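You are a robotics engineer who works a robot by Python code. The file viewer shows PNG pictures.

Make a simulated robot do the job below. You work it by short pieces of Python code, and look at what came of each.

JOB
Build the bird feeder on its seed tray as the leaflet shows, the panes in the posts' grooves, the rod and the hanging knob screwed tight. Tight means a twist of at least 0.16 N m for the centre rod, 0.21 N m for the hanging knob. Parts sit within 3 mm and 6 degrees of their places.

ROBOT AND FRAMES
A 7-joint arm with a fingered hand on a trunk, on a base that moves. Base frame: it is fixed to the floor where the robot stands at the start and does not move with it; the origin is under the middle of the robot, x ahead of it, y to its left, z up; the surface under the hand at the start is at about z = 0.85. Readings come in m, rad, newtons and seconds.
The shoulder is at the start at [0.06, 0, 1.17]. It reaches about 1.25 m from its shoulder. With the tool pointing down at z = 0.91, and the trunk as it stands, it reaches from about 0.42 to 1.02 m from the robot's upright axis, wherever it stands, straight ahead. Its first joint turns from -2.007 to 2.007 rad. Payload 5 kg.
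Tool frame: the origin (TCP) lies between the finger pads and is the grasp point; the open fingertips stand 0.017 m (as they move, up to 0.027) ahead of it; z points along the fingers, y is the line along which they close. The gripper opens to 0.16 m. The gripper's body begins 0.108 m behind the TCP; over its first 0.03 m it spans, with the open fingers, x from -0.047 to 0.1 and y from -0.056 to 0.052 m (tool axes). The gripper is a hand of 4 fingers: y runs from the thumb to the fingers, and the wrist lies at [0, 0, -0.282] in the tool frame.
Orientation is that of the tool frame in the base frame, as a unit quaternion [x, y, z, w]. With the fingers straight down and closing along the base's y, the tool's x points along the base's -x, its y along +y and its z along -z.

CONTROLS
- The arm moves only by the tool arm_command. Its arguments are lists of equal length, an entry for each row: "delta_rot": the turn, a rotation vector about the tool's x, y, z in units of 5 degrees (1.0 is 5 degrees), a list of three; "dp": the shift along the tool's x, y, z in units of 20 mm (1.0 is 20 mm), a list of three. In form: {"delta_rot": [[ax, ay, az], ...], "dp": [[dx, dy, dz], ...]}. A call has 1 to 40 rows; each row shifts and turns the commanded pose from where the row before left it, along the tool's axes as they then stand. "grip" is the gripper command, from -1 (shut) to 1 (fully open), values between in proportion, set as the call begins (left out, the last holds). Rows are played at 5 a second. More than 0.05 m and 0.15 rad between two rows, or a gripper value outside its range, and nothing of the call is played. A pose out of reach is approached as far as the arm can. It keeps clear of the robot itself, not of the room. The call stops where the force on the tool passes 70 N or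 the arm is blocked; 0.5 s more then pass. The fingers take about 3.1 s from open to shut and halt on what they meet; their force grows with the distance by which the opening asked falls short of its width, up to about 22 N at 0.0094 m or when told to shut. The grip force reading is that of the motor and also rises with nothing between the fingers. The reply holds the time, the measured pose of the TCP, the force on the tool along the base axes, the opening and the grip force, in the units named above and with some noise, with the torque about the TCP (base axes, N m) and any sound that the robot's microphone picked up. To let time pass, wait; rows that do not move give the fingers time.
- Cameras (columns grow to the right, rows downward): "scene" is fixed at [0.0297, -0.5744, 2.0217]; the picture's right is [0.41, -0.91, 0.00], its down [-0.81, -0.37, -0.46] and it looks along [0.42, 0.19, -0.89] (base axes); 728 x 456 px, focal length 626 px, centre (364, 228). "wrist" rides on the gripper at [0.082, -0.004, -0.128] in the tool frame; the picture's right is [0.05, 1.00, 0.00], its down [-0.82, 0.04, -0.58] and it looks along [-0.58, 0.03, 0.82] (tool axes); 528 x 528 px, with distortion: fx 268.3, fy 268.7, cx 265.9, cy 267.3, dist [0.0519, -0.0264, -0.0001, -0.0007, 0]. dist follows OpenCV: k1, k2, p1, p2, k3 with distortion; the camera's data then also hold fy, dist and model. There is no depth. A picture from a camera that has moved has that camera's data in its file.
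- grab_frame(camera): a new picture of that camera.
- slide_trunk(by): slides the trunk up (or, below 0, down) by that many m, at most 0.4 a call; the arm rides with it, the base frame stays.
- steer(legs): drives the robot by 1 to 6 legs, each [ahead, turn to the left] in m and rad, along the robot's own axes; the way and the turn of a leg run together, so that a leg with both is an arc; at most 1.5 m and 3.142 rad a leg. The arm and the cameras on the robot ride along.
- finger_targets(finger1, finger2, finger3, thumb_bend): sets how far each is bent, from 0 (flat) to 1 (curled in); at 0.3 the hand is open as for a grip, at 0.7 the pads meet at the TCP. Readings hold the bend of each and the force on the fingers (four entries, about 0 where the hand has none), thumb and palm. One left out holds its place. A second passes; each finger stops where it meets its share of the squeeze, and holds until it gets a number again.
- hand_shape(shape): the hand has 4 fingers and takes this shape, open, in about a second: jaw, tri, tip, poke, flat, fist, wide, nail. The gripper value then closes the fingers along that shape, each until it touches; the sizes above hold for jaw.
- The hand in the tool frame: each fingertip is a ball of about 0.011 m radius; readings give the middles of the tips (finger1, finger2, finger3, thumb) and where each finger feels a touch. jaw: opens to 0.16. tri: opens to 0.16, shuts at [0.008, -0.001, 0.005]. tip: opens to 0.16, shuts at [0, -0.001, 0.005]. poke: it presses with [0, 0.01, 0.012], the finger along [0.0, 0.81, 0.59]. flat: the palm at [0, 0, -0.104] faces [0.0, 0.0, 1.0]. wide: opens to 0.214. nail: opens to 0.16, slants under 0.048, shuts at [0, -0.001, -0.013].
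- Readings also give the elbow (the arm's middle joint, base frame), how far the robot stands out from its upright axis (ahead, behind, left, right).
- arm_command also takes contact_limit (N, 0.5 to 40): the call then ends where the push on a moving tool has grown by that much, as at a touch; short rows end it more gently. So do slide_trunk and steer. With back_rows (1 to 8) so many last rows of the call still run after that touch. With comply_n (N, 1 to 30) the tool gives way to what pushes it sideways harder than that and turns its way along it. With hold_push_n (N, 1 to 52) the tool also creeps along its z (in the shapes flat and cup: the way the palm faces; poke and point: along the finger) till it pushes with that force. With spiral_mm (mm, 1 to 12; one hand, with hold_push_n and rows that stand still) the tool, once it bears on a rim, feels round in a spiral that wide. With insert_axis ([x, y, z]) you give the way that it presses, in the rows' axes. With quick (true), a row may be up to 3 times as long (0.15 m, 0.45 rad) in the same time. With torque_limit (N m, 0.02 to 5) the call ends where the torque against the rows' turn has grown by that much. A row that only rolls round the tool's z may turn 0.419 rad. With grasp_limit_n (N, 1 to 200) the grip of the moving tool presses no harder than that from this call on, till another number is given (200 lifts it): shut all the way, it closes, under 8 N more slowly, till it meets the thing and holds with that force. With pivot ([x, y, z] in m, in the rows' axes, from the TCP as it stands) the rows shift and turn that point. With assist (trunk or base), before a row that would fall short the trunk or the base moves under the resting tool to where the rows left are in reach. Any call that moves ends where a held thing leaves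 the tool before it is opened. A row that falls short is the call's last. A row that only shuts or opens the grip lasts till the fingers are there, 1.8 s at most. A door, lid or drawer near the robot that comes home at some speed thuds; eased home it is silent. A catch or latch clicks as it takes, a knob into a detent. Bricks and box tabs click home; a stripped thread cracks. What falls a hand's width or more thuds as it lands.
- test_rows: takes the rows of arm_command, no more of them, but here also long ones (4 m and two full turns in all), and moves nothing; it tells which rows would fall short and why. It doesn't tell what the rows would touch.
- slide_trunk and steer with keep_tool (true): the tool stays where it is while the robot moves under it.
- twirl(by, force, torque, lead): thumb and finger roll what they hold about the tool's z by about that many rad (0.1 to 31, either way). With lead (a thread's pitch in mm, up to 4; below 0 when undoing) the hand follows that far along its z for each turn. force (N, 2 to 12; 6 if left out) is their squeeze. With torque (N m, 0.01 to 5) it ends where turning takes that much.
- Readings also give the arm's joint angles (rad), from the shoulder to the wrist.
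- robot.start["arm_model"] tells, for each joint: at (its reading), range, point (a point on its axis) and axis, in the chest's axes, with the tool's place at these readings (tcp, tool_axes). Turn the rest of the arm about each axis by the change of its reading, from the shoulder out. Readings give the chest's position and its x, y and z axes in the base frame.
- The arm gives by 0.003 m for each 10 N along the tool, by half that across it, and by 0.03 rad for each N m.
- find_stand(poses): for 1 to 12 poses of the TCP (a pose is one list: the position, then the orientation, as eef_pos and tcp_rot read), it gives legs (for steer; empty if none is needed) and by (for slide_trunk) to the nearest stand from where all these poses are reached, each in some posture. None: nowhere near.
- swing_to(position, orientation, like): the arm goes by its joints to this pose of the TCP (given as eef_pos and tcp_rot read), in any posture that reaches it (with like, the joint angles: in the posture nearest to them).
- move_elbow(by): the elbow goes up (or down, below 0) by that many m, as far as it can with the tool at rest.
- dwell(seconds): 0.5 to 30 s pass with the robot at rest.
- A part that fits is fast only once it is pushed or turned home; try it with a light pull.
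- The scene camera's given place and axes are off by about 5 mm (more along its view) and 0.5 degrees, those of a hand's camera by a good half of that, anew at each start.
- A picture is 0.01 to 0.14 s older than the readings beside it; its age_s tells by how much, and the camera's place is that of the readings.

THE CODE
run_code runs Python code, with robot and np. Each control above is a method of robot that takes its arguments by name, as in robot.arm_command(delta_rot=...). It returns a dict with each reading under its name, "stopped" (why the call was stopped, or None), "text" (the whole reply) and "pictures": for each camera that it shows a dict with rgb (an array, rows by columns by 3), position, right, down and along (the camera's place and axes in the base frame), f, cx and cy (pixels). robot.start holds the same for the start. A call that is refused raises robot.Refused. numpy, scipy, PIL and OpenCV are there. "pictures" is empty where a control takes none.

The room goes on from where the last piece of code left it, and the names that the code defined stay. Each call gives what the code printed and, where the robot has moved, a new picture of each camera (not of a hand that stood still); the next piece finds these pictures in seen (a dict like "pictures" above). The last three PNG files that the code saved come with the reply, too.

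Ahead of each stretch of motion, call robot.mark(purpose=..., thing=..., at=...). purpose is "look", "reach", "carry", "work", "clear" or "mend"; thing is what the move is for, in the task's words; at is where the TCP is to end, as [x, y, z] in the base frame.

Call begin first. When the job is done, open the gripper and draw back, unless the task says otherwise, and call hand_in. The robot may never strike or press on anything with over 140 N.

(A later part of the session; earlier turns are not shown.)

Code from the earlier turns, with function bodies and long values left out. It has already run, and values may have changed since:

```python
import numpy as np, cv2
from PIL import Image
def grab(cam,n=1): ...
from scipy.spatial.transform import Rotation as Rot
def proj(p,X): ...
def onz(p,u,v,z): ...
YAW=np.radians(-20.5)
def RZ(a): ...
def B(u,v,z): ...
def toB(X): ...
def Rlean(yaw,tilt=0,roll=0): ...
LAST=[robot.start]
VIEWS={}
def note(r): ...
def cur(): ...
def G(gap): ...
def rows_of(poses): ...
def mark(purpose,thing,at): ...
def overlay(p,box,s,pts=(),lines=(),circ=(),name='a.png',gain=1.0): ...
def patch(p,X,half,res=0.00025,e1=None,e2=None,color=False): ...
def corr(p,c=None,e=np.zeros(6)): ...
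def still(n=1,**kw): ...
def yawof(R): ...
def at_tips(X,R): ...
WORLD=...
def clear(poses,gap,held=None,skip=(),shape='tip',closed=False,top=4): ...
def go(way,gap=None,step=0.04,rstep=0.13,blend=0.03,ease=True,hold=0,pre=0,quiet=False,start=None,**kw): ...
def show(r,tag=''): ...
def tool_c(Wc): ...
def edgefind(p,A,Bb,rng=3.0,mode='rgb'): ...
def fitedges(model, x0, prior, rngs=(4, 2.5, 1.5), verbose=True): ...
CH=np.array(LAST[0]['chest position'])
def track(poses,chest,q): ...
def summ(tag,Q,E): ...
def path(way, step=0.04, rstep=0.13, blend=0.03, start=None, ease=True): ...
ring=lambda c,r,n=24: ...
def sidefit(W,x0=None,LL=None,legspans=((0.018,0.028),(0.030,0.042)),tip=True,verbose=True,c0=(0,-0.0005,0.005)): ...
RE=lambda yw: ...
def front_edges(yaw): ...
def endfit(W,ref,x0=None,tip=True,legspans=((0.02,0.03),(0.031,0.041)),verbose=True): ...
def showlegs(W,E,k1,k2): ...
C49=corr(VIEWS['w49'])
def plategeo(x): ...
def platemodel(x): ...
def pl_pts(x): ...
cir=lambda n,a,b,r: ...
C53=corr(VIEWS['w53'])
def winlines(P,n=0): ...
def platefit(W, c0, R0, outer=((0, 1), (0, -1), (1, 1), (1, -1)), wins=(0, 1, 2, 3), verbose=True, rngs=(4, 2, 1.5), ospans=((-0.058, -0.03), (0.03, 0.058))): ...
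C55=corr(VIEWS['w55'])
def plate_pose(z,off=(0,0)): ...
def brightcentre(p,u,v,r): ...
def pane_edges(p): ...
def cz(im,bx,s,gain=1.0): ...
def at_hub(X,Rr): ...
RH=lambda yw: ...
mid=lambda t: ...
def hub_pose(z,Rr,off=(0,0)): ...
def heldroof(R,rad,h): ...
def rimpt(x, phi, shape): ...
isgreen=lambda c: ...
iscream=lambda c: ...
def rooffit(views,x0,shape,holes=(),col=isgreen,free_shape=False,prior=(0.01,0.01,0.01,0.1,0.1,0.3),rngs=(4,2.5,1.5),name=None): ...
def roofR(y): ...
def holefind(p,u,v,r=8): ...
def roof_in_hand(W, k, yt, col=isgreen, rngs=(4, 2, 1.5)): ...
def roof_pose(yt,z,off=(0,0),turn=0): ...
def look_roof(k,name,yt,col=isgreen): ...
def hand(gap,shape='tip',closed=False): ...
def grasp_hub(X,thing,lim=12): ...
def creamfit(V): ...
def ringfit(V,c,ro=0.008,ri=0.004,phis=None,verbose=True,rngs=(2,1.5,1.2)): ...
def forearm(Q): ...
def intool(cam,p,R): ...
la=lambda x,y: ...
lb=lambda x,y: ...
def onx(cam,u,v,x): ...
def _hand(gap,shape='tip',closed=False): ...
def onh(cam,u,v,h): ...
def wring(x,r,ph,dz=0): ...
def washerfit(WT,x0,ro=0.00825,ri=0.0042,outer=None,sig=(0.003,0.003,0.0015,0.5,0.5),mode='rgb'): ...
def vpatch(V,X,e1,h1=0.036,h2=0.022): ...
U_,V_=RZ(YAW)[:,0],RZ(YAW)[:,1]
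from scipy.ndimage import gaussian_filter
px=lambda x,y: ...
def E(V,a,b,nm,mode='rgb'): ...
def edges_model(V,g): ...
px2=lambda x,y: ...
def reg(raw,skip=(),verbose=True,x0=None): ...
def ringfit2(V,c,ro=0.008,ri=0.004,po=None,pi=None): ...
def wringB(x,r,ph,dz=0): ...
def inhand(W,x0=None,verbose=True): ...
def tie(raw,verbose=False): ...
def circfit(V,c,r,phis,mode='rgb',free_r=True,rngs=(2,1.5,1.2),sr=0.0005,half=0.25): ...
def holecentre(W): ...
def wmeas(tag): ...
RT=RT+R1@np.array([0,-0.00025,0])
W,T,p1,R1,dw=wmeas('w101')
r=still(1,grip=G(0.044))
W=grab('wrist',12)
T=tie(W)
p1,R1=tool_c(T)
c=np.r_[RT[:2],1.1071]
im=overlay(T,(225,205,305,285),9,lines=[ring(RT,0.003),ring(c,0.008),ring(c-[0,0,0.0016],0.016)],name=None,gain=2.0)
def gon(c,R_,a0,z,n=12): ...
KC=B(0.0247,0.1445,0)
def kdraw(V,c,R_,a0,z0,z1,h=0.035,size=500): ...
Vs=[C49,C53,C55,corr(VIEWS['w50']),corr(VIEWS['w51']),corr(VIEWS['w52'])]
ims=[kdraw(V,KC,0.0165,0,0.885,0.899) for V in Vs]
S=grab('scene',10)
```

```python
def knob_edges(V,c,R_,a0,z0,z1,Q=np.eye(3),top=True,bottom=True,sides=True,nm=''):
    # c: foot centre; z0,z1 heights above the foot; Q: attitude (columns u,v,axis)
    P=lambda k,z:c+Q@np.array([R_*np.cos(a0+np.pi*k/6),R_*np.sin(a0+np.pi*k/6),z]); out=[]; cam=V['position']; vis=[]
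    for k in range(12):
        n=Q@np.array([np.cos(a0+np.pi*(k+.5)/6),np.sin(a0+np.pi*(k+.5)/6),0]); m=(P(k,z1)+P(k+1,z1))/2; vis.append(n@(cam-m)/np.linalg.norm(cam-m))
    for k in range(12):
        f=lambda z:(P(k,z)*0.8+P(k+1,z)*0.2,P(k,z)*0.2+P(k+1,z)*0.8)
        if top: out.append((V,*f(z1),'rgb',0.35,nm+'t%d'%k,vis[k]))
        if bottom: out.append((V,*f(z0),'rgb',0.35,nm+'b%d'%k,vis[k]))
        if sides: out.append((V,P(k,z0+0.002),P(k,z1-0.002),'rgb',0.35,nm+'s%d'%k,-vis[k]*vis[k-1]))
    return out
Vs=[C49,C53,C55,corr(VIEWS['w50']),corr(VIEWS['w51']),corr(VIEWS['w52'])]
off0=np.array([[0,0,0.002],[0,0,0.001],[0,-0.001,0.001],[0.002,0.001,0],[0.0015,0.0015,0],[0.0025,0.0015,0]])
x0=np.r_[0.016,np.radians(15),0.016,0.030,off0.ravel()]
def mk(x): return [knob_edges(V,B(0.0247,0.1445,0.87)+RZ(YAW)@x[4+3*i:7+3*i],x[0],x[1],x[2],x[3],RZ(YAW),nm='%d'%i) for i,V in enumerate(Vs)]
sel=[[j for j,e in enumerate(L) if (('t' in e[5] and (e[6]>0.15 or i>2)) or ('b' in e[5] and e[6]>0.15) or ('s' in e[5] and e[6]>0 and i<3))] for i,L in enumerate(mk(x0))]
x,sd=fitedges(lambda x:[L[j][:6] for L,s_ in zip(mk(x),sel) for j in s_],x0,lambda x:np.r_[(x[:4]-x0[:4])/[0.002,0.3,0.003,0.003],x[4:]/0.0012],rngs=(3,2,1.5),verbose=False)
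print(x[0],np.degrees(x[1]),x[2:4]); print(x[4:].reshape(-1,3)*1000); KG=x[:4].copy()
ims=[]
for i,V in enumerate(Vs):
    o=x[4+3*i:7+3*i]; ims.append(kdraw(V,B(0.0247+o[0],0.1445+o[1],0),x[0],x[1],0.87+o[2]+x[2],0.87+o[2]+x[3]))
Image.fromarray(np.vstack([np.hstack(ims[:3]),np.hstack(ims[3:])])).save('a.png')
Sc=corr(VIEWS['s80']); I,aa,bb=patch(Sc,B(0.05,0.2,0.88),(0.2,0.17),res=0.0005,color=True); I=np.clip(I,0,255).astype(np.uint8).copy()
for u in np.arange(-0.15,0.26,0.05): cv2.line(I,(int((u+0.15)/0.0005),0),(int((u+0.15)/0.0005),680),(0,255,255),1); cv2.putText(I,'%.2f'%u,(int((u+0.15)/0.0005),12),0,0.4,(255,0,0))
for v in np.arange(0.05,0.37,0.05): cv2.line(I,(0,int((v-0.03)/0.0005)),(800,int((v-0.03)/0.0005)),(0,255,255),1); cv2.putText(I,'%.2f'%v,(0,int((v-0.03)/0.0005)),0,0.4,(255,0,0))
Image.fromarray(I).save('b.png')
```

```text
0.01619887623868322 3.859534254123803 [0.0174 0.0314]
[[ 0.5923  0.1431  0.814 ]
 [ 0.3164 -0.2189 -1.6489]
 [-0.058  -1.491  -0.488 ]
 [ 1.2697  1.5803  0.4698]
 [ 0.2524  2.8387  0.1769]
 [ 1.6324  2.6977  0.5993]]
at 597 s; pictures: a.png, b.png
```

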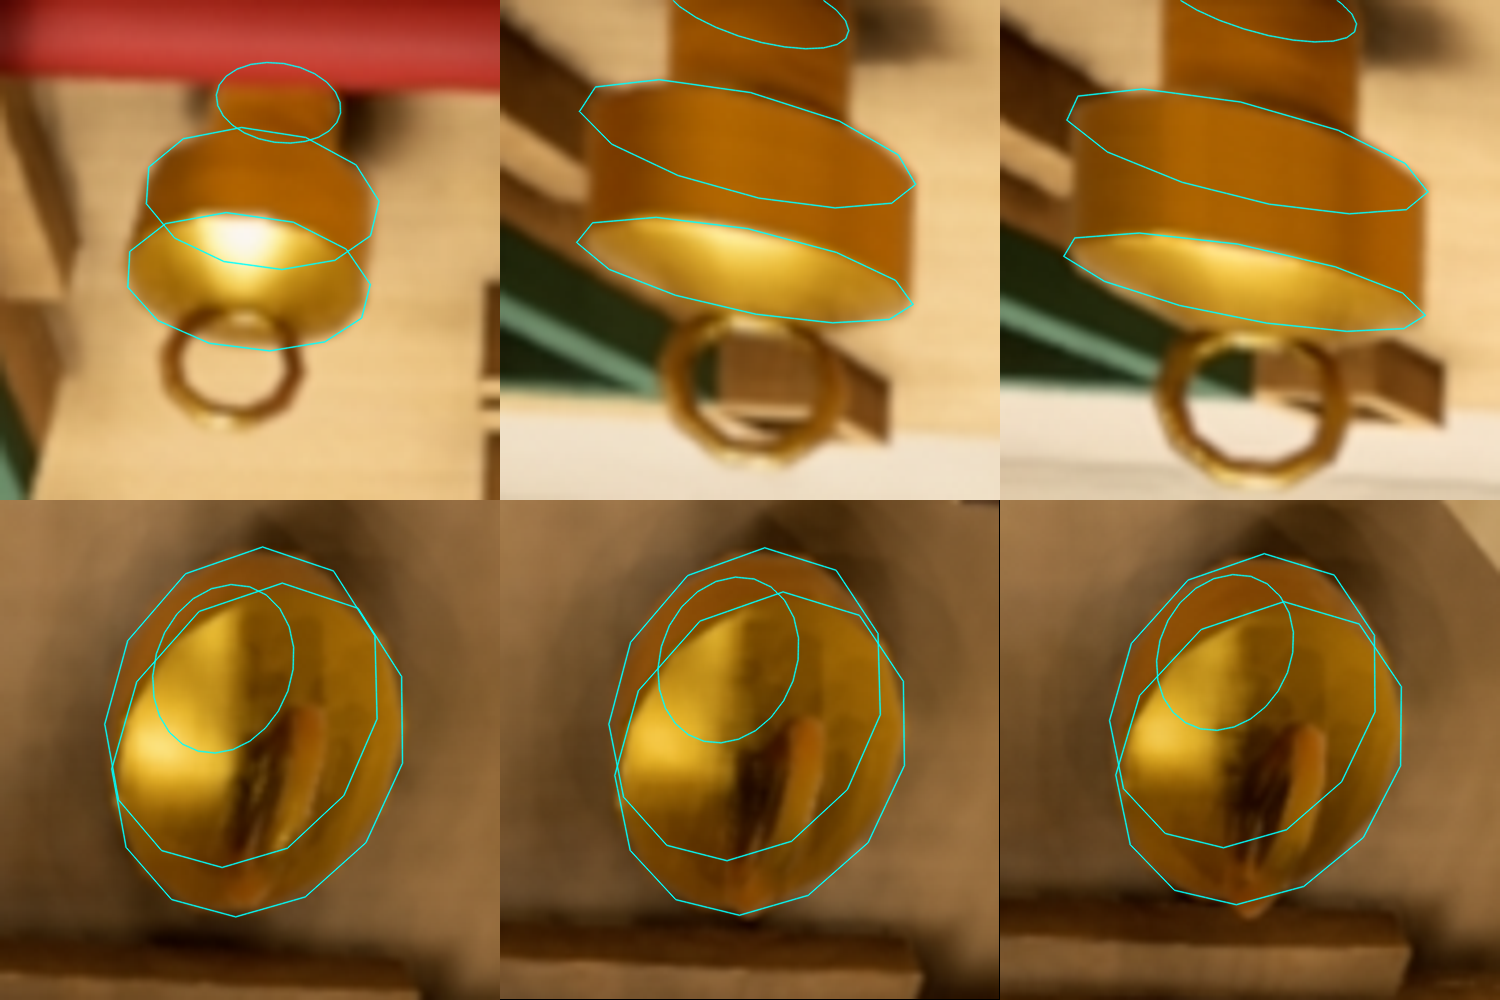

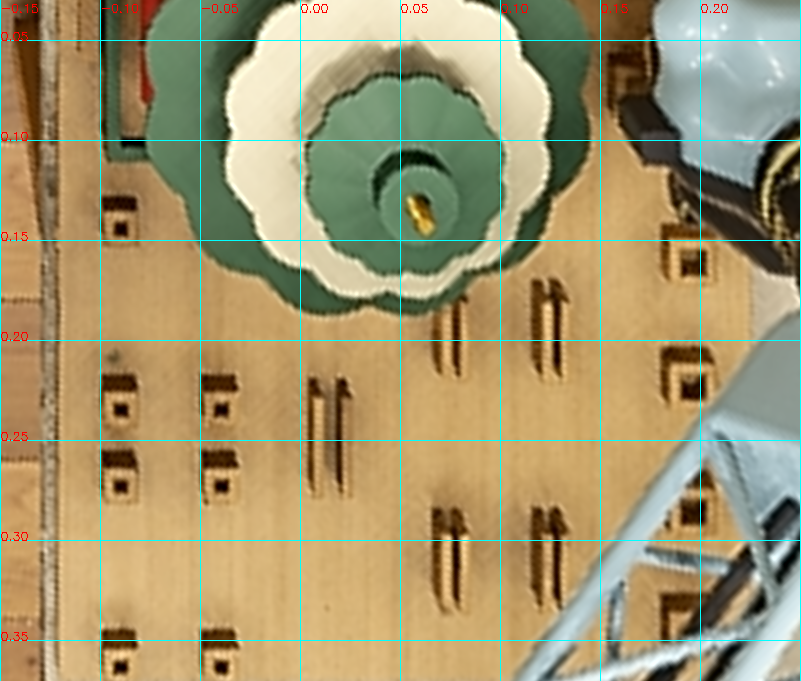

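```python
WORLD.pop('holders',None)
for i,(u,v) in enumerate([(0.075,0.2),(0.125,0.2),(0.075,0.313),(0.125,0.313)]): WORLD['ph%d'%i]=(u,v,0.008,0.024,0.87,0.886)
WORLD['postholders']=(0.195,0.25,0.014,0.105,0.87,0.884); WORLD['knob']=(0.0252,0.145,0.0157,0.0157,0.87,0.903); WORLD['ring']=(0.0252,0.145,0.004,0.011,0.9,0.926)
p,R=cur(); Rk=Rlean(86,6); KM=B(0.0255,0.146,0.894); hov=at_tips(KM+[0,0,0.032]+V_*0.003,Rk)[0]
way1=[(p+[0,0,0.022],Rlean(275),0.012),(B(0.003,0.02,1.15),Rlean(250),0.025),(B(0.012,0.085,1.165),Rlean(205))]
way2=[(B(0.025,0.16,1.14),Rlean(150,3)),(B(0.028,0.18,1.06),Rlean(100,6)),(B(0.026,0.165,0.98),Rk),(hov,Rk,0.025)]
ps1=path(way1,rstep=0.145,start=(p,R)); ps2=path(way2,rstep=0.145,start=ps1[-1])
clear(ps1,0.042,shape='nail'); clear([ps1[-1]]*2,0.16); clear(ps2[:8],0.12); clear(ps2[6:],0.052,top=5); clear([at_tips(KM,Rk)]*2,0.031,closed=True,skip=('knob',),top=6)
print(robot.test_rows(**rows_of((ps1+ps2[1:])[:41]))['text'][:80],len(ps1),len(ps2))
mark('reach','hanging knob',hov)
r=go(way1,rstep=0.145,start=(p,R))
r=note(robot.hand_shape(shape='tip'))
r=go(way2,gap=0.052,rstep=0.145,hold=1,grasp_limit_n=200); print(r['fingertips'])
W=grab('wrist',10); VIEWS['w103']=W
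Image.fromarray(cz(W['rgb'],(166,150,366,330),5,1.3)).save('a.png')
```

```text
clearance: [('rsmhub', 'thumb', 9, 0.0), ('rsmhub', 'finger', 11, 0.0), ('rod', 'thumb', 16, 0.0), ('rod', 'finger', 18, 0.0)] rows 13
clearance: [('rod', 'thumb', 52, 0.0), ('rsmhub', 'thumb', 55, 0.0), ('rsm', 'thumb', 63, 0.0), ('rcrhub', 'thumb', 77, 0.0)] rows 1
clearance: [('rod', 'thumb', 42, 3.0), ('rsmhub', 'thumb', 42, 3.25), ('rsm', 'thumb', 50, 5.0), ('rcrhub', 'thumb', 65, 3.5)] rows 7
clearance: [('knob', 'finger', 19, 13.0), ('rbig2', 'palm', 21, 13.0), ('knob', 'thumb', 21, 13.0), ('ring', 'thumb', 22, 13.0), ('ring', 'finger', 22, 12.75)] rows 13
clearance: [('ph1', 'idle', 1, 0.0), ('rbig2', 'block', 4, 0.0), ('rbig2', 'palm', 8, 0.0), ('board', 'finger', 12, 0.0), ('ring', 'thumb', 12, 0.0), ('ring', 'finger', 13, 0.0)] rows 1
every row is in reach
fingertips at the last pose, as now bent (base frame): [[0 14 20
 t 599.8 stop:  | tips [0.0129 0.0818 1.1584] yaw -155.3 F [-0.8, -0.7, -1.0] M [0.0, 0.01, -0.02] gap 0.0416 ff [0.0, 0.0, 0.1, 0.0, 0.0, 0.0] q [-0.85  0.87 -1.55  1.79 -2.25 -1.41  0.61]
 t 605.2 stop:  | tips [0.0259 0.1504 0.9284] yaw 85.9 F [0.5, -0.1, 0.2] M [-0.01, -0.02, 0.01] gap 0.0528 ff [0.0, 0.1, 0.0, 0.1, 0.1, 0.0] q [-0.89  1.45 -1.55  1.83 -1.77 -1.47  2.64]
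[[0.0304, 0.1243, -0.0152], [0.0008, 0.0366, 0.0067], [-0.0293, 0.1191, -0.0095], [0.0003, -0.0393, 0.0041]]
at 605 s; pictures: scene, wrist, a.png
```

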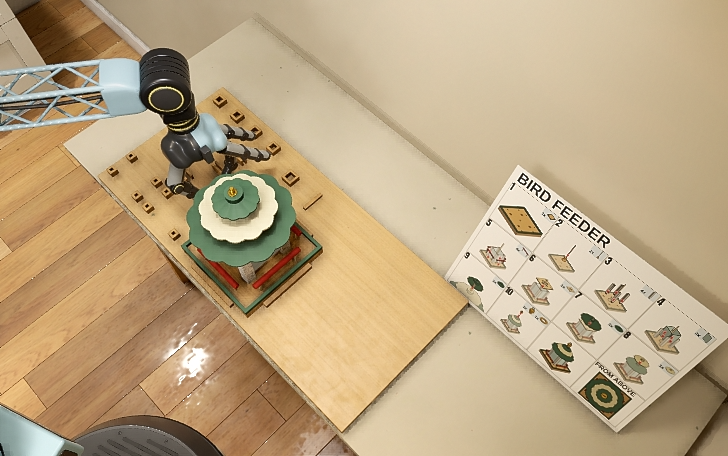

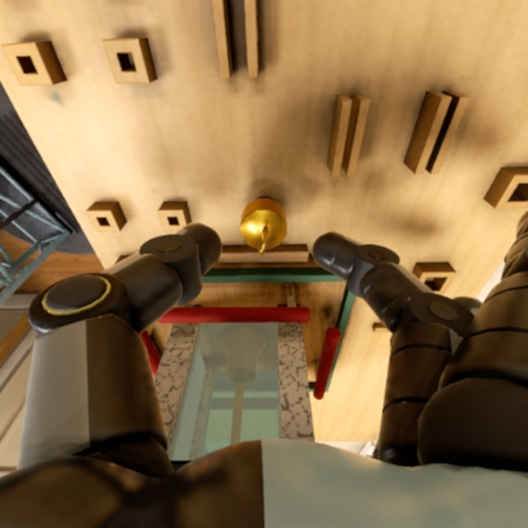

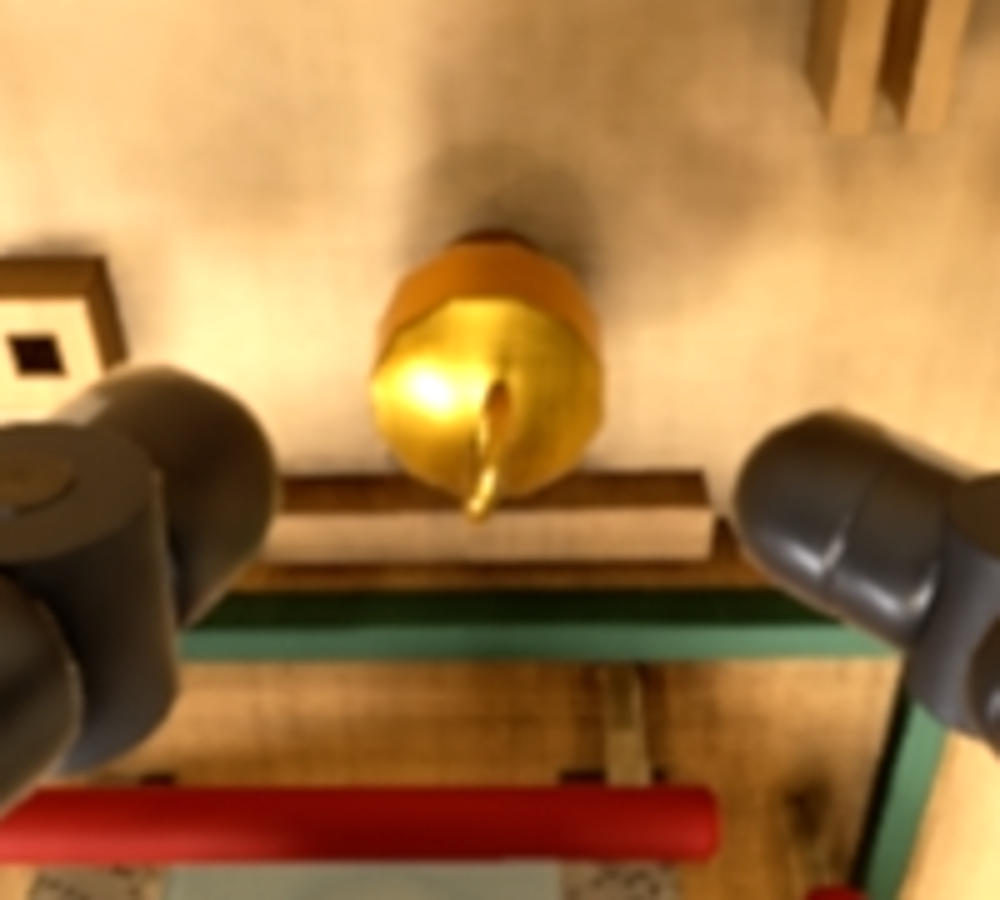

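```python
Wc=corr(W); p1,R1=tool_c(Wc)
def knobfit(V,c0,a0,Q=None,R_=0.016,z0=0.017,z1=0.031,free=(0.004,0.004,0.00002,0.2,0.0005,0.001),skip=(),rngs=(2.5,1.8,1.3),verbose=True,tiltsd=1e-4):
    Q=RZ(YAW) if Q is None else Q; x0=np.r_[c0,a0,R_,z1-z0,0,0]; sg=np.r_[free,tiltsd,tiltsd]
    def mk(x):
        Qn=Q@Rot.from_rotvec([x[6],x[7],0]).as_matrix(); top=x[:3]+Q[:,2]*z1
        return knob_edges(V,top-Qn[:,2]*z1,x[4],x[3],z1-x[5],z1,Qn)
    L=mk(x0); sel=[j for j,e in enumerate(L) if (e[5][0]=='t' or (e[5][0]=='b' and e[6]>0.12)) and not (skip and skip(proj(V,(e[1]+e[2])/2)))]
    x,sd=fitedges(lambda x:[mk(x)[j][:6] for j in sel],x0,lambda x:(x-x0)/sg,rngs=rngs,verbose=False)
    L=mk(x); res=[]
    for j in sel:
        e=L[j]; q,g=edgefind(V,e[1],e[2],1.3,'rgb'); res.append(np.linalg.norm(q-proj(V,(e[1]+e[2])/2)))
    if verbose: print('foot',toB(x[:3]),'a0 %.1f'%np.degrees(x[3]),'R,h',(x[4:6]*1000).round(2),'tilt',np.degrees(x[6:]).round(1),'rms %.2f'%np.sqrt(np.mean(np.square(res))),len(sel))
    return x,[[e[1],e[2]] for e in [L[j] for j in sel]]
c=onz(Wc,166+488/5,150+397/5,0.901); c[2]=0.87
out=[knobfit(Wc,c,np.radians(a)) for a in (0,8,15,22)]
Image.fromarray(np.hstack([cz(W['rgb'],(230,188,298,262),11,1.0),overlay(Wc,(230,188,298,262),11,lines=out[2][1],name=None)])).save('a.png')
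```

```text
foot [0.0245 0.1445 0.87  ] a0 -4.2 R,h [16.01 15.17] tilt [0. 0.] rms 0.48 16
foot [0.0243 0.1447 0.87  ] a0 6.3 R,h [15.89 15.01] tilt [0. 0.] rms 0.57 17
foot [0.0243 0.1445 0.87  ] a0 12.9 R,h [15.97 14.91] tilt [-0.  0.] rms 0.49 17
foot [0.0243 0.1446 0.87  ] a0 23.5 R,h [15.83 14.86] tilt [-0.  0.] rms 0.58 16
at 605 s; pictures: a.png
```

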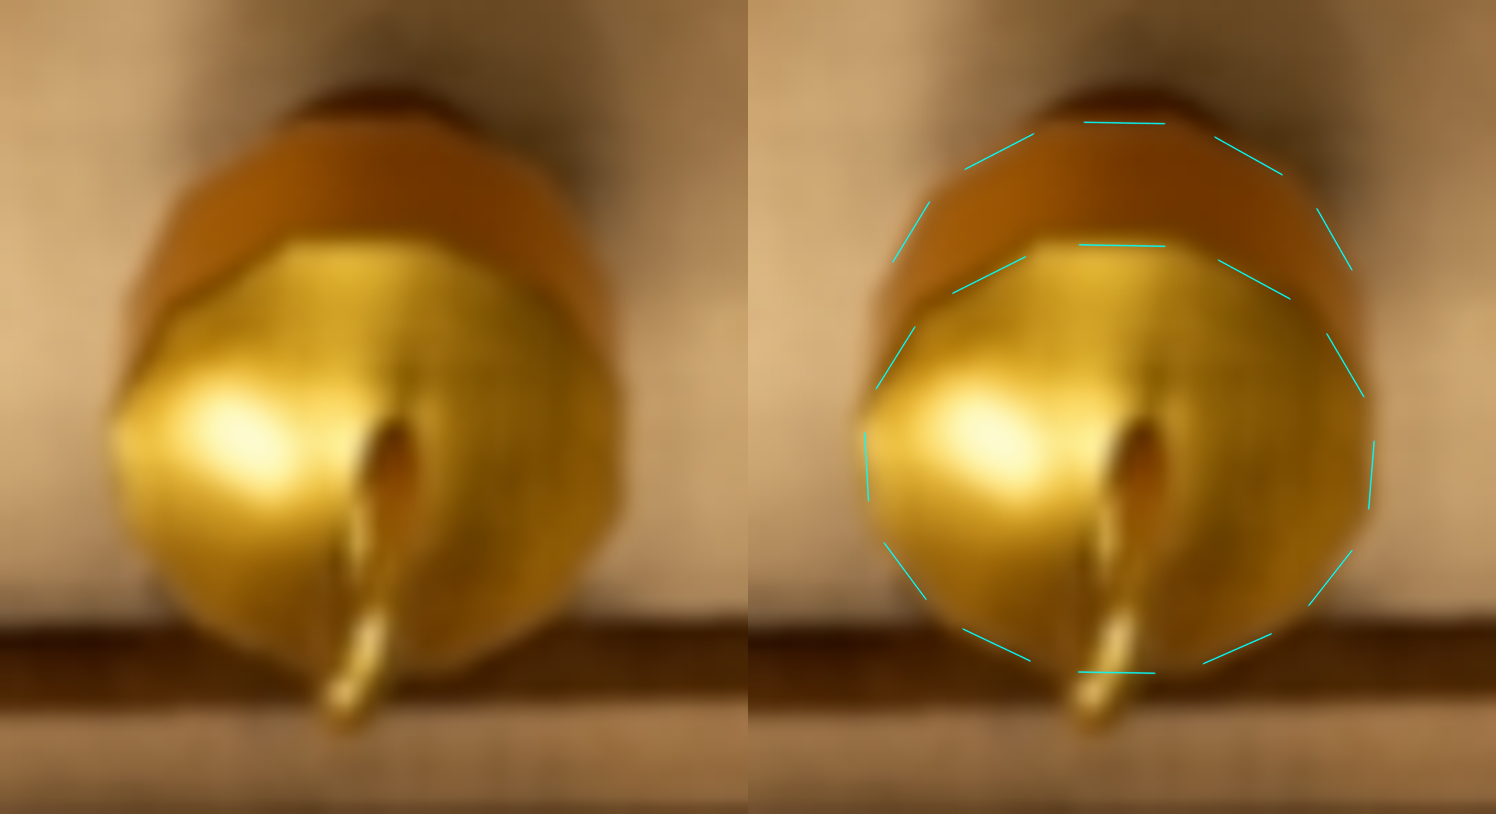

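```python
KF=B(0.0243,0.1446,0.87); Rk=Rlean(84,7); t=KF+[0,0,0.0238]-Rk@np.array([0,-0.0008,0.0053])
mark('reach','hanging knob',t)
r=go([(t+[0,0,0.014],Rk,0.008),(t,Rk,0.005)],gap=0.046,blend=0.01,start=(p1,R1),contact_limit=3,hold=1); print(r['fingertips'],r.get('touch'))
W=grab('wrist',10); VIEWS['w104']=W; Wc=corr(W); p1,R1=tool_c(Wc)
c=KF.copy(); q=proj(Wc,c+[0,0,0.031]); x,L=knobfit(Wc,c,np.radians(10),rngs=(4,2.5,1.5)); km=R1.T@(x[:3]+[0,0,0.0238]-p1); print('body centre in tool',km)
overlay(Wc,(206,185,326,295),8,lines=L,name='a.png')
if not r['stopped'] and abs(km[0])<0.002 and abs(km[1])<0.003:
    r=still(2,grip=-1,grasp_limit_n=14); show(r); print(r['fingertips'],r.get('touch'))
    W=grab('wrist',10); VIEWS['w105']=W; Image.fromarray(cz(W['rgb'],(206,185,326,295),8)).save('b.png')
```

```text
t 607.3 stop:  | tips [0.025  0.144  0.8912] yaw 84.0 F [-1.1, 0.0, 0.0] M [0.0, 0.01, 0.0] gap 0.0455 ff [0.1, 0.0, 0.0, 0.0, 0.0, 0.0] q [-0.88  1.49 -1.51  1.83 -1.74 -1.44  2.66]
[[0.0308, 0.1241, -0.0152], [-0.0001, 0.0326, 0.0062], [-0.0297, 0.1239, -0.0142], [0.0005, -0.0357, 0.0043]] None
foot [0.0268 0.1458 0.87  ] a0 14.4 R,h [15.69 15.46] tilt [-0. -0.] rms 0.59 17
body centre in tool [0.0017 0.0001 0.0022]
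 t 608.9 stop:  | tips [0.0248 0.1441 0.891 ] yaw 84.0 F [-0.7, -0.6, -0.4] M [0.01, 0.02, 0.0] gap 0.0275 ff [0.0, 12.3, 0.0, 0.0, 12.8, 0.1] q [-0.88  1.49 -1.51  1.83 -1.74 -1.44  2.66]
    {'mean force': [-0.13, -0.02, 0.3]}
[[0.0298, 0.1145, -0.0073], [0.0001, 0.023, 0.0053], [-0.0297, 0.115, -0.0082], [-0.0004, -0.0248, 0.0044]] [None, [0.0006, 0.0155, 0.0056], None, [0.0006, -0.0145, 0.0037]]
at 609 s; pictures: scene, wrist, a.png, b.png
```

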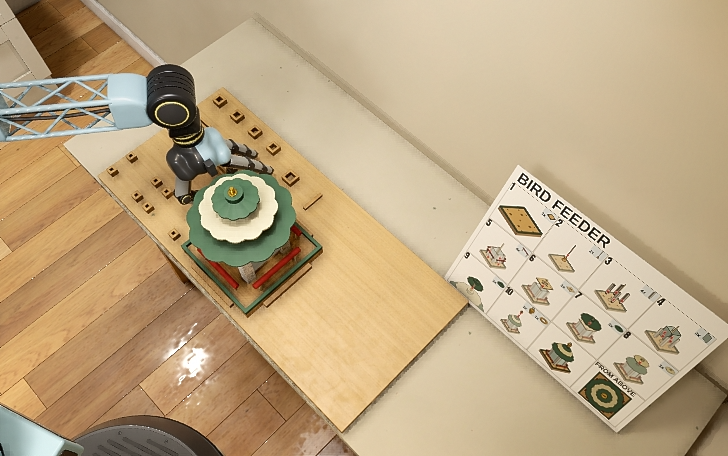

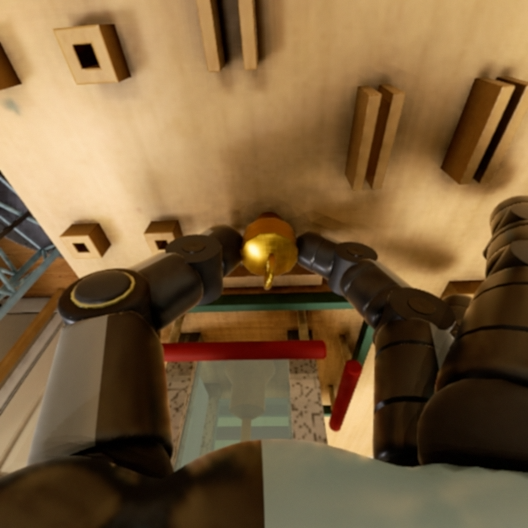

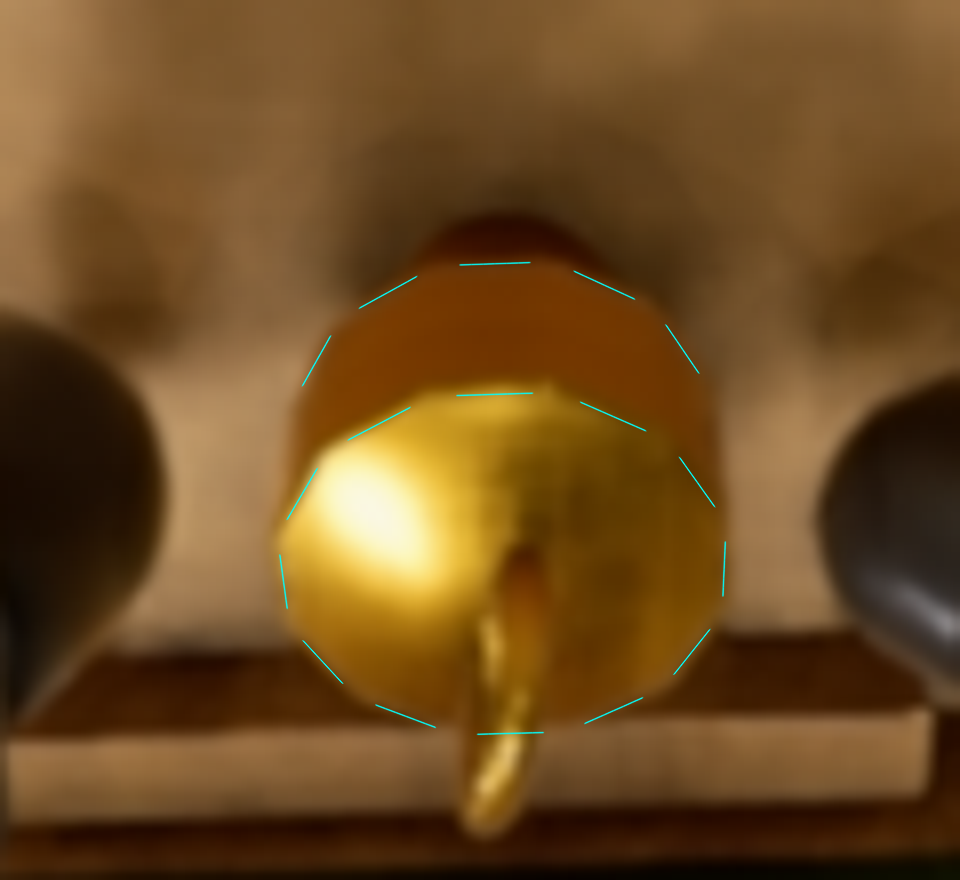

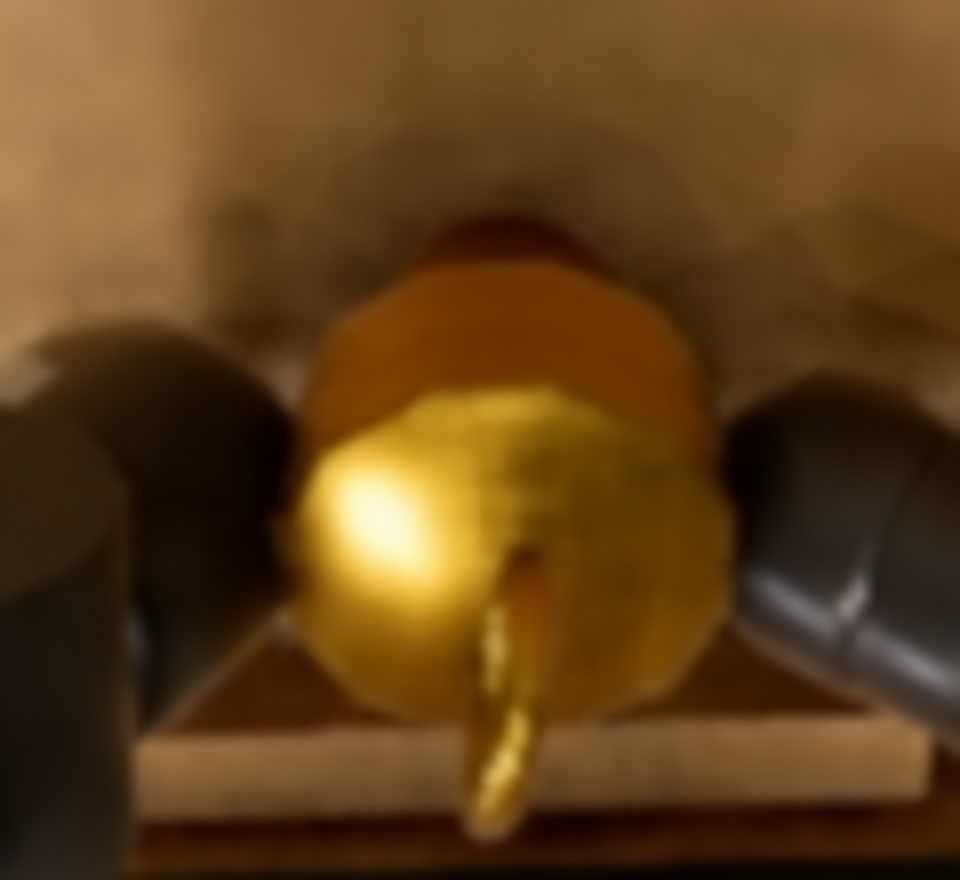

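```python
for k in ('w103','w104','w105'):
    Wc=corr(VIEWS[k]); p1,R1=tool_c(Wc); c=KF.copy() if k=='w103' else B(0.0268,0.1458,0.87)
    x,L=knobfit(Wc,c,np.radians(11),z0=0.016,free=(0.004,0.004,0.004,0.2,0.00001,0.001),rngs=(3,2,1.5,1.3)); print(k,'tcp',toB(p1),'body centre in tool',(R1.T@(x[:3]+[0,0,0.0235]-p1)*1000).round(2))
KAX=R1.T@np.array([0,0,1.]); KTOP=R1.T@(x[:3]+[0,0,0.031]-p1); KFOOT=R1.T@(x[:3]-p1); KQ=R1.T@RZ(YAW); KA0=x[3]; print(KAX,KFOOT)
overlay(Wc,(206,185,326,295),8,lines=L+[ring(x[:3],0.009)],name='a.png')
def Rk_at(yaw): return RZ(np.radians(yaw-yawof(R1)))@R1
def kpose(foot,yaw): Rr=Rk_at(yaw); return (np.array(foot)-Rr@KFOOT,Rr)
p,R=p1,R1; Y0=345; hovf=np.r_[RT[:2],1.1197+0.012]
way=[kpose(x[:3]+[0,0,0.03]+V_*0.004,84)+(0.012,),kpose(B(0.028,0.170,0.97),90)+(0.03,),kpose(B(0.028,0.172,1.08),125),kpose(B(0.02,0.13,1.15),190),kpose(B(0.008,0.05,1.165),265),kpose(hovf+[0,0,0.014],330),kpose(hovf,Y0)+(0.008,)]
ps=path(way,rstep=0.145,start=(p,R)); held=(np.array([KFOOT+KAX*0.008,KFOOT+KAX*0.024]),np.array([0.01,0.016]))
clear(ps[1:],0.03,held=held,closed=True,skip=('knob','ring','board'),top=6); print(len(ps))
print(robot.test_rows(**rows_of(ps[::2]+[ps[-1]]))['text'][:100])
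strk=[kpose(np.r_[RT[:2],1.115],y_) for y_ in np.arange(Y0,75,-15)]
print(robot.test_rows(**rows_of(ps[::3]+[ps[-1]]+strk))['text'][:300])
Q,E_=track(ps+strk,CH,np.array(LAST[0]['joint angles'])); summ('k',Q,E_)
```

```text
foot [0.0243 0.1443 0.8695] a0 11.0 R,h [16.   15.22] tilt [0. 0.] rms 0.50 17
w103 tcp [0.0274 0.1509 0.9333] body centre in tool [-2.52 -2.72 40.77]
foot [0.027  0.1456 0.8698] a0 11.9 R,h [16.   15.45] tilt [-0.  0.] rms 0.50 17
w104 tcp [0.0265 0.1445 0.8962] body centre in tool [1.55 0.33 2.72]
foot [0.027  0.1455 0.8698] a0 11.0 R,h [16.   15.64] tilt [-0.  0.] rms 0.60 17
w105 tcp [0.0264 0.1445 0.896 ] body centre in tool [1.39 0.48 2.54]
[-0.1222 -0.0011 -0.9925] [0.0043 0.0005 0.0259]
clearance: [('ph1', 'idle', 5, 0.0), ('rbig2', 'block', 6, 0.0), ('rbig2', 'palm', 8, 0.0), ('rod', 'held', 11, 37.0), ('rbig2', 'idle', 16, 0.0), ('rim1', 'idle', 17, 0.0)] rows 37
39
every row is in reach
fingertips at the last pose, as now bent (base frame): [[0.391, -0.258, 1.162]
every row is in reach
fingertips at the last pose, as now bent (base frame): [[0.55, -0.16, 1.145], [0.454, -0.158, 1.136], [0.529, -0.216, 1.153], [0.408, -0.141, 1.138]]
k err 0.000 margin 0.00 j5 min|j6| 0.86 travel [1.3 1.6 1.6 0.5 1.2 1.2 8.8] end [-0.59  0.44 -1.01  1.88 -2.85 -1.03  2.98]
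at 609 s; pictures: scene, wrist, a.png
```

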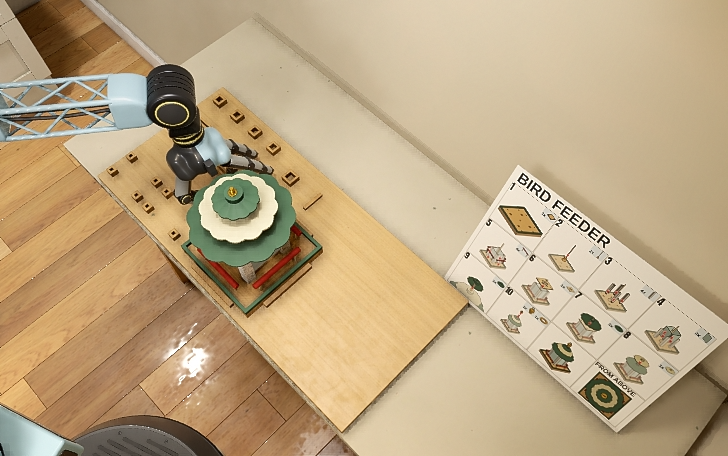

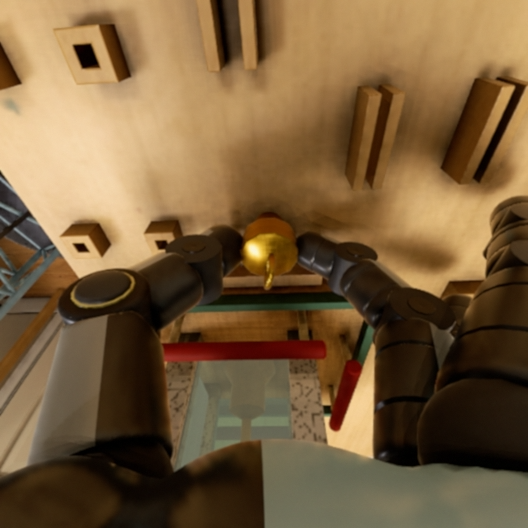

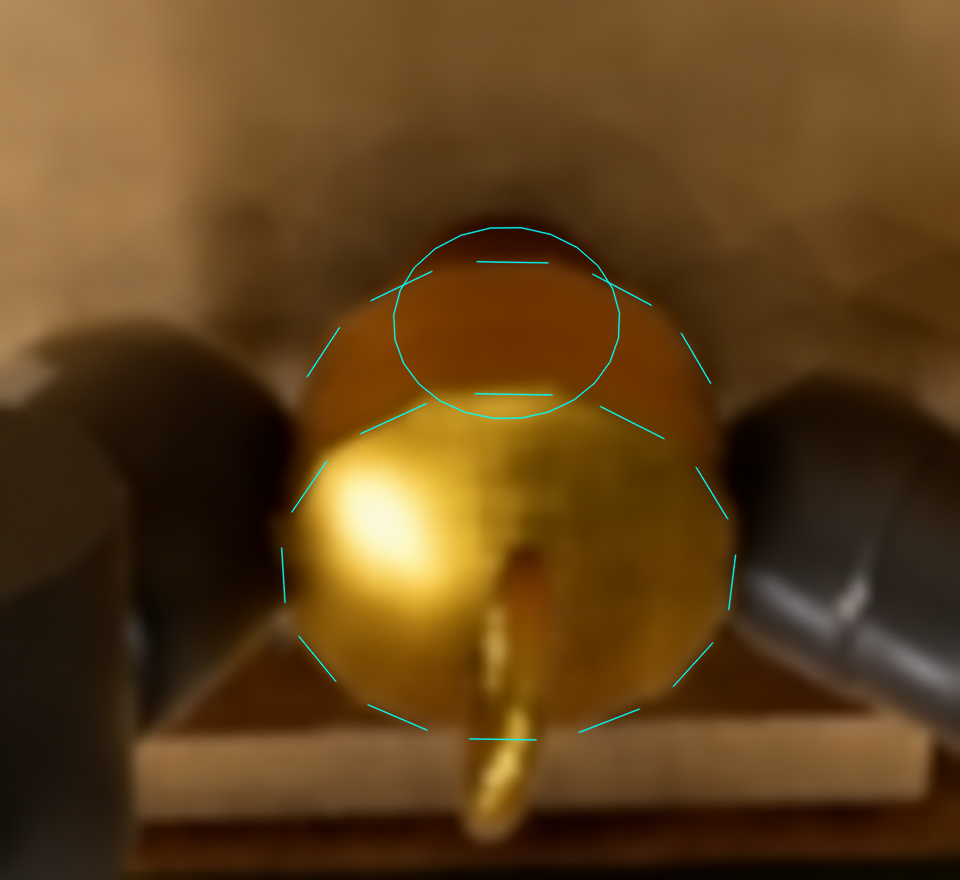

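```python
ims=[]
for k,c in (('w103',B(0.0243,0.1446,0.901)),('w104',B(0.0268,0.1462,0.901)),('w52',B(0.0263,0.147,0.9015))):
    V=corr(VIEWS[k]); I,aa,bb=patch(V,c,0.024,res=0.0001,color=True); g=np.sqrt(sum(gaussian_filter(I[...,ch],4,order=o)**2 for ch in range(3) for o in ((0,1),(1,0))))
    ims.append(np.vstack([np.clip(I*1.2,0,255).astype(np.uint8),np.repeat(np.clip(np.sqrt(g)*130,0,255).astype(np.uint8)[...,None],3,2)]))
Image.fromarray(np.hstack(ims)).save('a.png')
```

```text
at 609 s; pictures: a.png
```

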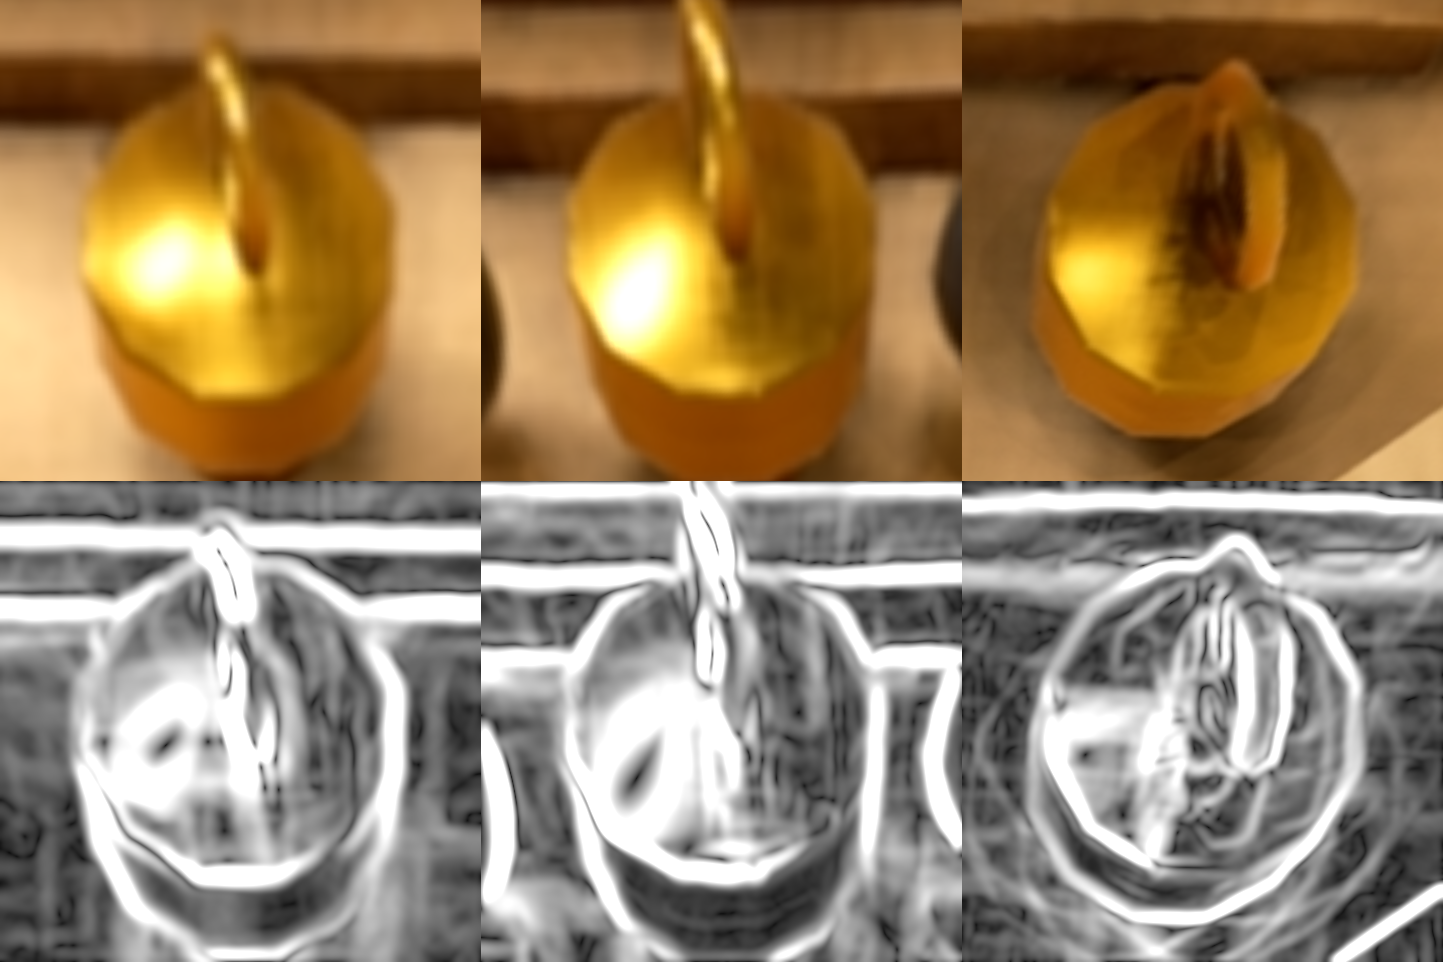

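```python
def topfit(V,c,Q,a0=np.radians(15.5),ks=range(12),zsd=0.004,rngs=(2.5,1.5,1.2),R_=0.016,verbose=True):
    x0=np.array(c,float)
    def mk(x):
        P=lambda k:x+Q@np.array([R_*np.cos(a0+np.pi*k/6),R_*np.sin(a0+np.pi*k/6),0])
        return [(V,P(k)*0.8+P(k+1)*0.2,P(k)*0.2+P(k+1)*0.8,'rgb',0.3,str(k)) for k in ks]
    x,sd=fitedges(mk,x0,lambda x:(x-x0)/[0.01,0.01,zsd],rngs=rngs,verbose=verbose); return x,[[e[1],e[2]] for e in mk(x)]
ims=[]
for k,c in (('w103',B(0.0243,0.1448,0.901)),('w104',B(0.0268,0.1450,0.899)),('w105',B(0.0268,0.1450,0.899))):
    Wc=corr(VIEWS[k]); p1,R1=tool_c(Wc); x,L=topfit(Wc,c,RZ(YAW),ks=[0,1,2,3,4,5,6,7,9,10,11]); print(k,toB(x),'top in tool',(R1.T@(x-p1)*1000).round(2))
    q=proj(Wc,x).astype(int); ims.append(overlay(Wc,(q[0]-36,q[1]-50,q[0]+36,q[1]+40),7,lines=L+[gon(x,0.016,np.radians(15.5),x[2]-0.015),ring(x-[0,0,0.031],0.009)],name=None,gain=1.2))
Image.fromarray(np.hstack(ims)).save('a.png')
```

```text
edges [('0', 0.9), ('1', -0.3), ('2', 0.2), ('3', -0.5), ('4', 1.0), ('5', -0.1), ('6', -0.3), ('7', 0.3), ('9', 0.2), ('10', -0.6), ('11', -0.1)]
w103 [0.0243 0.1444 0.9009] top in tool [-3.23 -2.67 32.96]
edges [('0', 1.0), ('1', -0.3), ('2', 0.4), ('3', 0.2), ('4', -0.2), ('5', -0.2), ('6', -0.1), ('7', 1.0), ('9', 1.0), ('10', -0.3), ('11', -0.4)]
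w104 [0.0271 0.1457 0.9012] top in tool [ 0.71  0.38 -5.11]
edges [('0', 0.8), ('1', -0.3), ('2', 0.4), ('3', 0.1), ('4', -0.0), ('5', -1.0), ('6', 0.0), ('7', 1.0), ('9', 1.0), ('10', -0.5), ('11', -0.3)]
w105 [0.0271 0.1456 0.9011] top in tool [ 0.56  0.56 -5.21]
at 609 s; pictures: a.png
```

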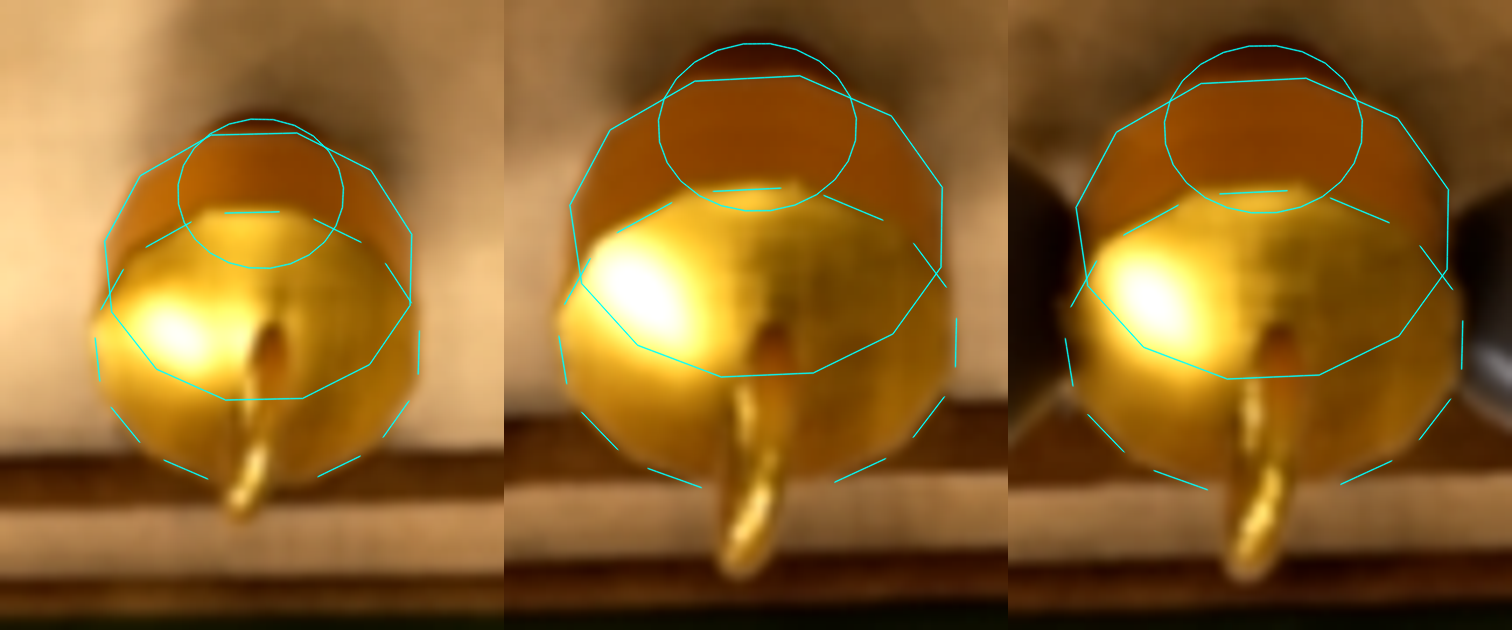

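```python
KTOP=np.array([0.0009,0.00056,-0.0052]); KFOOT=KTOP-0.031*KAX; f0=p1+R1@KFOOT; RK0=R1.copy()
def Rk_at(yaw): return RZ(np.radians(yaw-yawof(RK0)))@RK0
hovf=np.r_[RT[:2],1.1197+0.014]
way=[kpose(f0+[0,0,0.03]+V_*0.004,84)+(0.012,),kpose(B(0.028,0.170,0.97),90)+(0.03,),kpose(B(0.028,0.172,1.08),125),kpose(B(0.02,0.13,1.15),190),kpose(B(0.008,0.05,1.165),265),kpose(hovf+[0,0,0.014],330),kpose(hovf,Y0)+(0.008,)]
mark('carry','hanging knob',way[-1][0])
r=go(way,rstep=0.145,start=(p1,R1),hold=2); print(r['finger forces'],r.get('touch'))
W=grab('wrist',12); VIEWS['w106']=W; T=tie(W); p1,R1=tool_c(T)
kf=p1+R1@KFOOT; print('axis lean',np.degrees((R1@KAX)[:2]).round(2),'rod top - foot',((RT-kf)*1000).round(2),'tool',(R1.T@(RT-kf)*1000).round(2))
Qk=R1@KQ; g=lambda z,R_=0.016:[kf+Qk@np.array([R_*np.cos(np.radians(15.5+30*k)),R_*np.sin(np.radians(15.5+30*k)),z]) for k in range(13)]
im=overlay(T,(228,180,308,295),8,lines=[g(0.031),g(0.016),g(0,0.009),ring(RT,0.003)],name=None,gain=1.4)
Image.fromarray(np.hstack([cz(W['rgb'],(228,180,308,295),8,1.4),im])).save('a.png')
S=grab('scene',8); VIEWS['s106']=S; Image.fromarray(cz(S['rgb'],(195,140,285,230),10,1.3)).save('b.png')
```

```text
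t 617.0 stop:  | tips [-0.0022  0.0009  1.1561] yaw -14.8 F [0.3, -0.4, -0.5] M [-0.01, 0.01, 0.0] gap 0.0271 ff [0.0, 12.8, 0.0, 0.0, 12.9, 0.0] q [-0.51  0.49 -1.04  1.79 -2.68 -1.25 -1.64]
    {'mean force': [-0.08, -0.04, -0.9]}
[0.0, 12.8, 0.0, 0.0, 12.9, 0.0] [None, [-0.0008, 0.0174, 0.006], None, [-0.0003, -0.0147, 0.0037]]
cream [ 0.0018 -0.0008  1.0782] [-0.02  0.01  0.48] 22
axis lean [-0.09 -0.13] rod top - foot [  2.04  -0.09 -16.24] tool [ 3.7  -1.03 15.91]
at 617 s; pictures: scene, wrist, a.png, b.png
```

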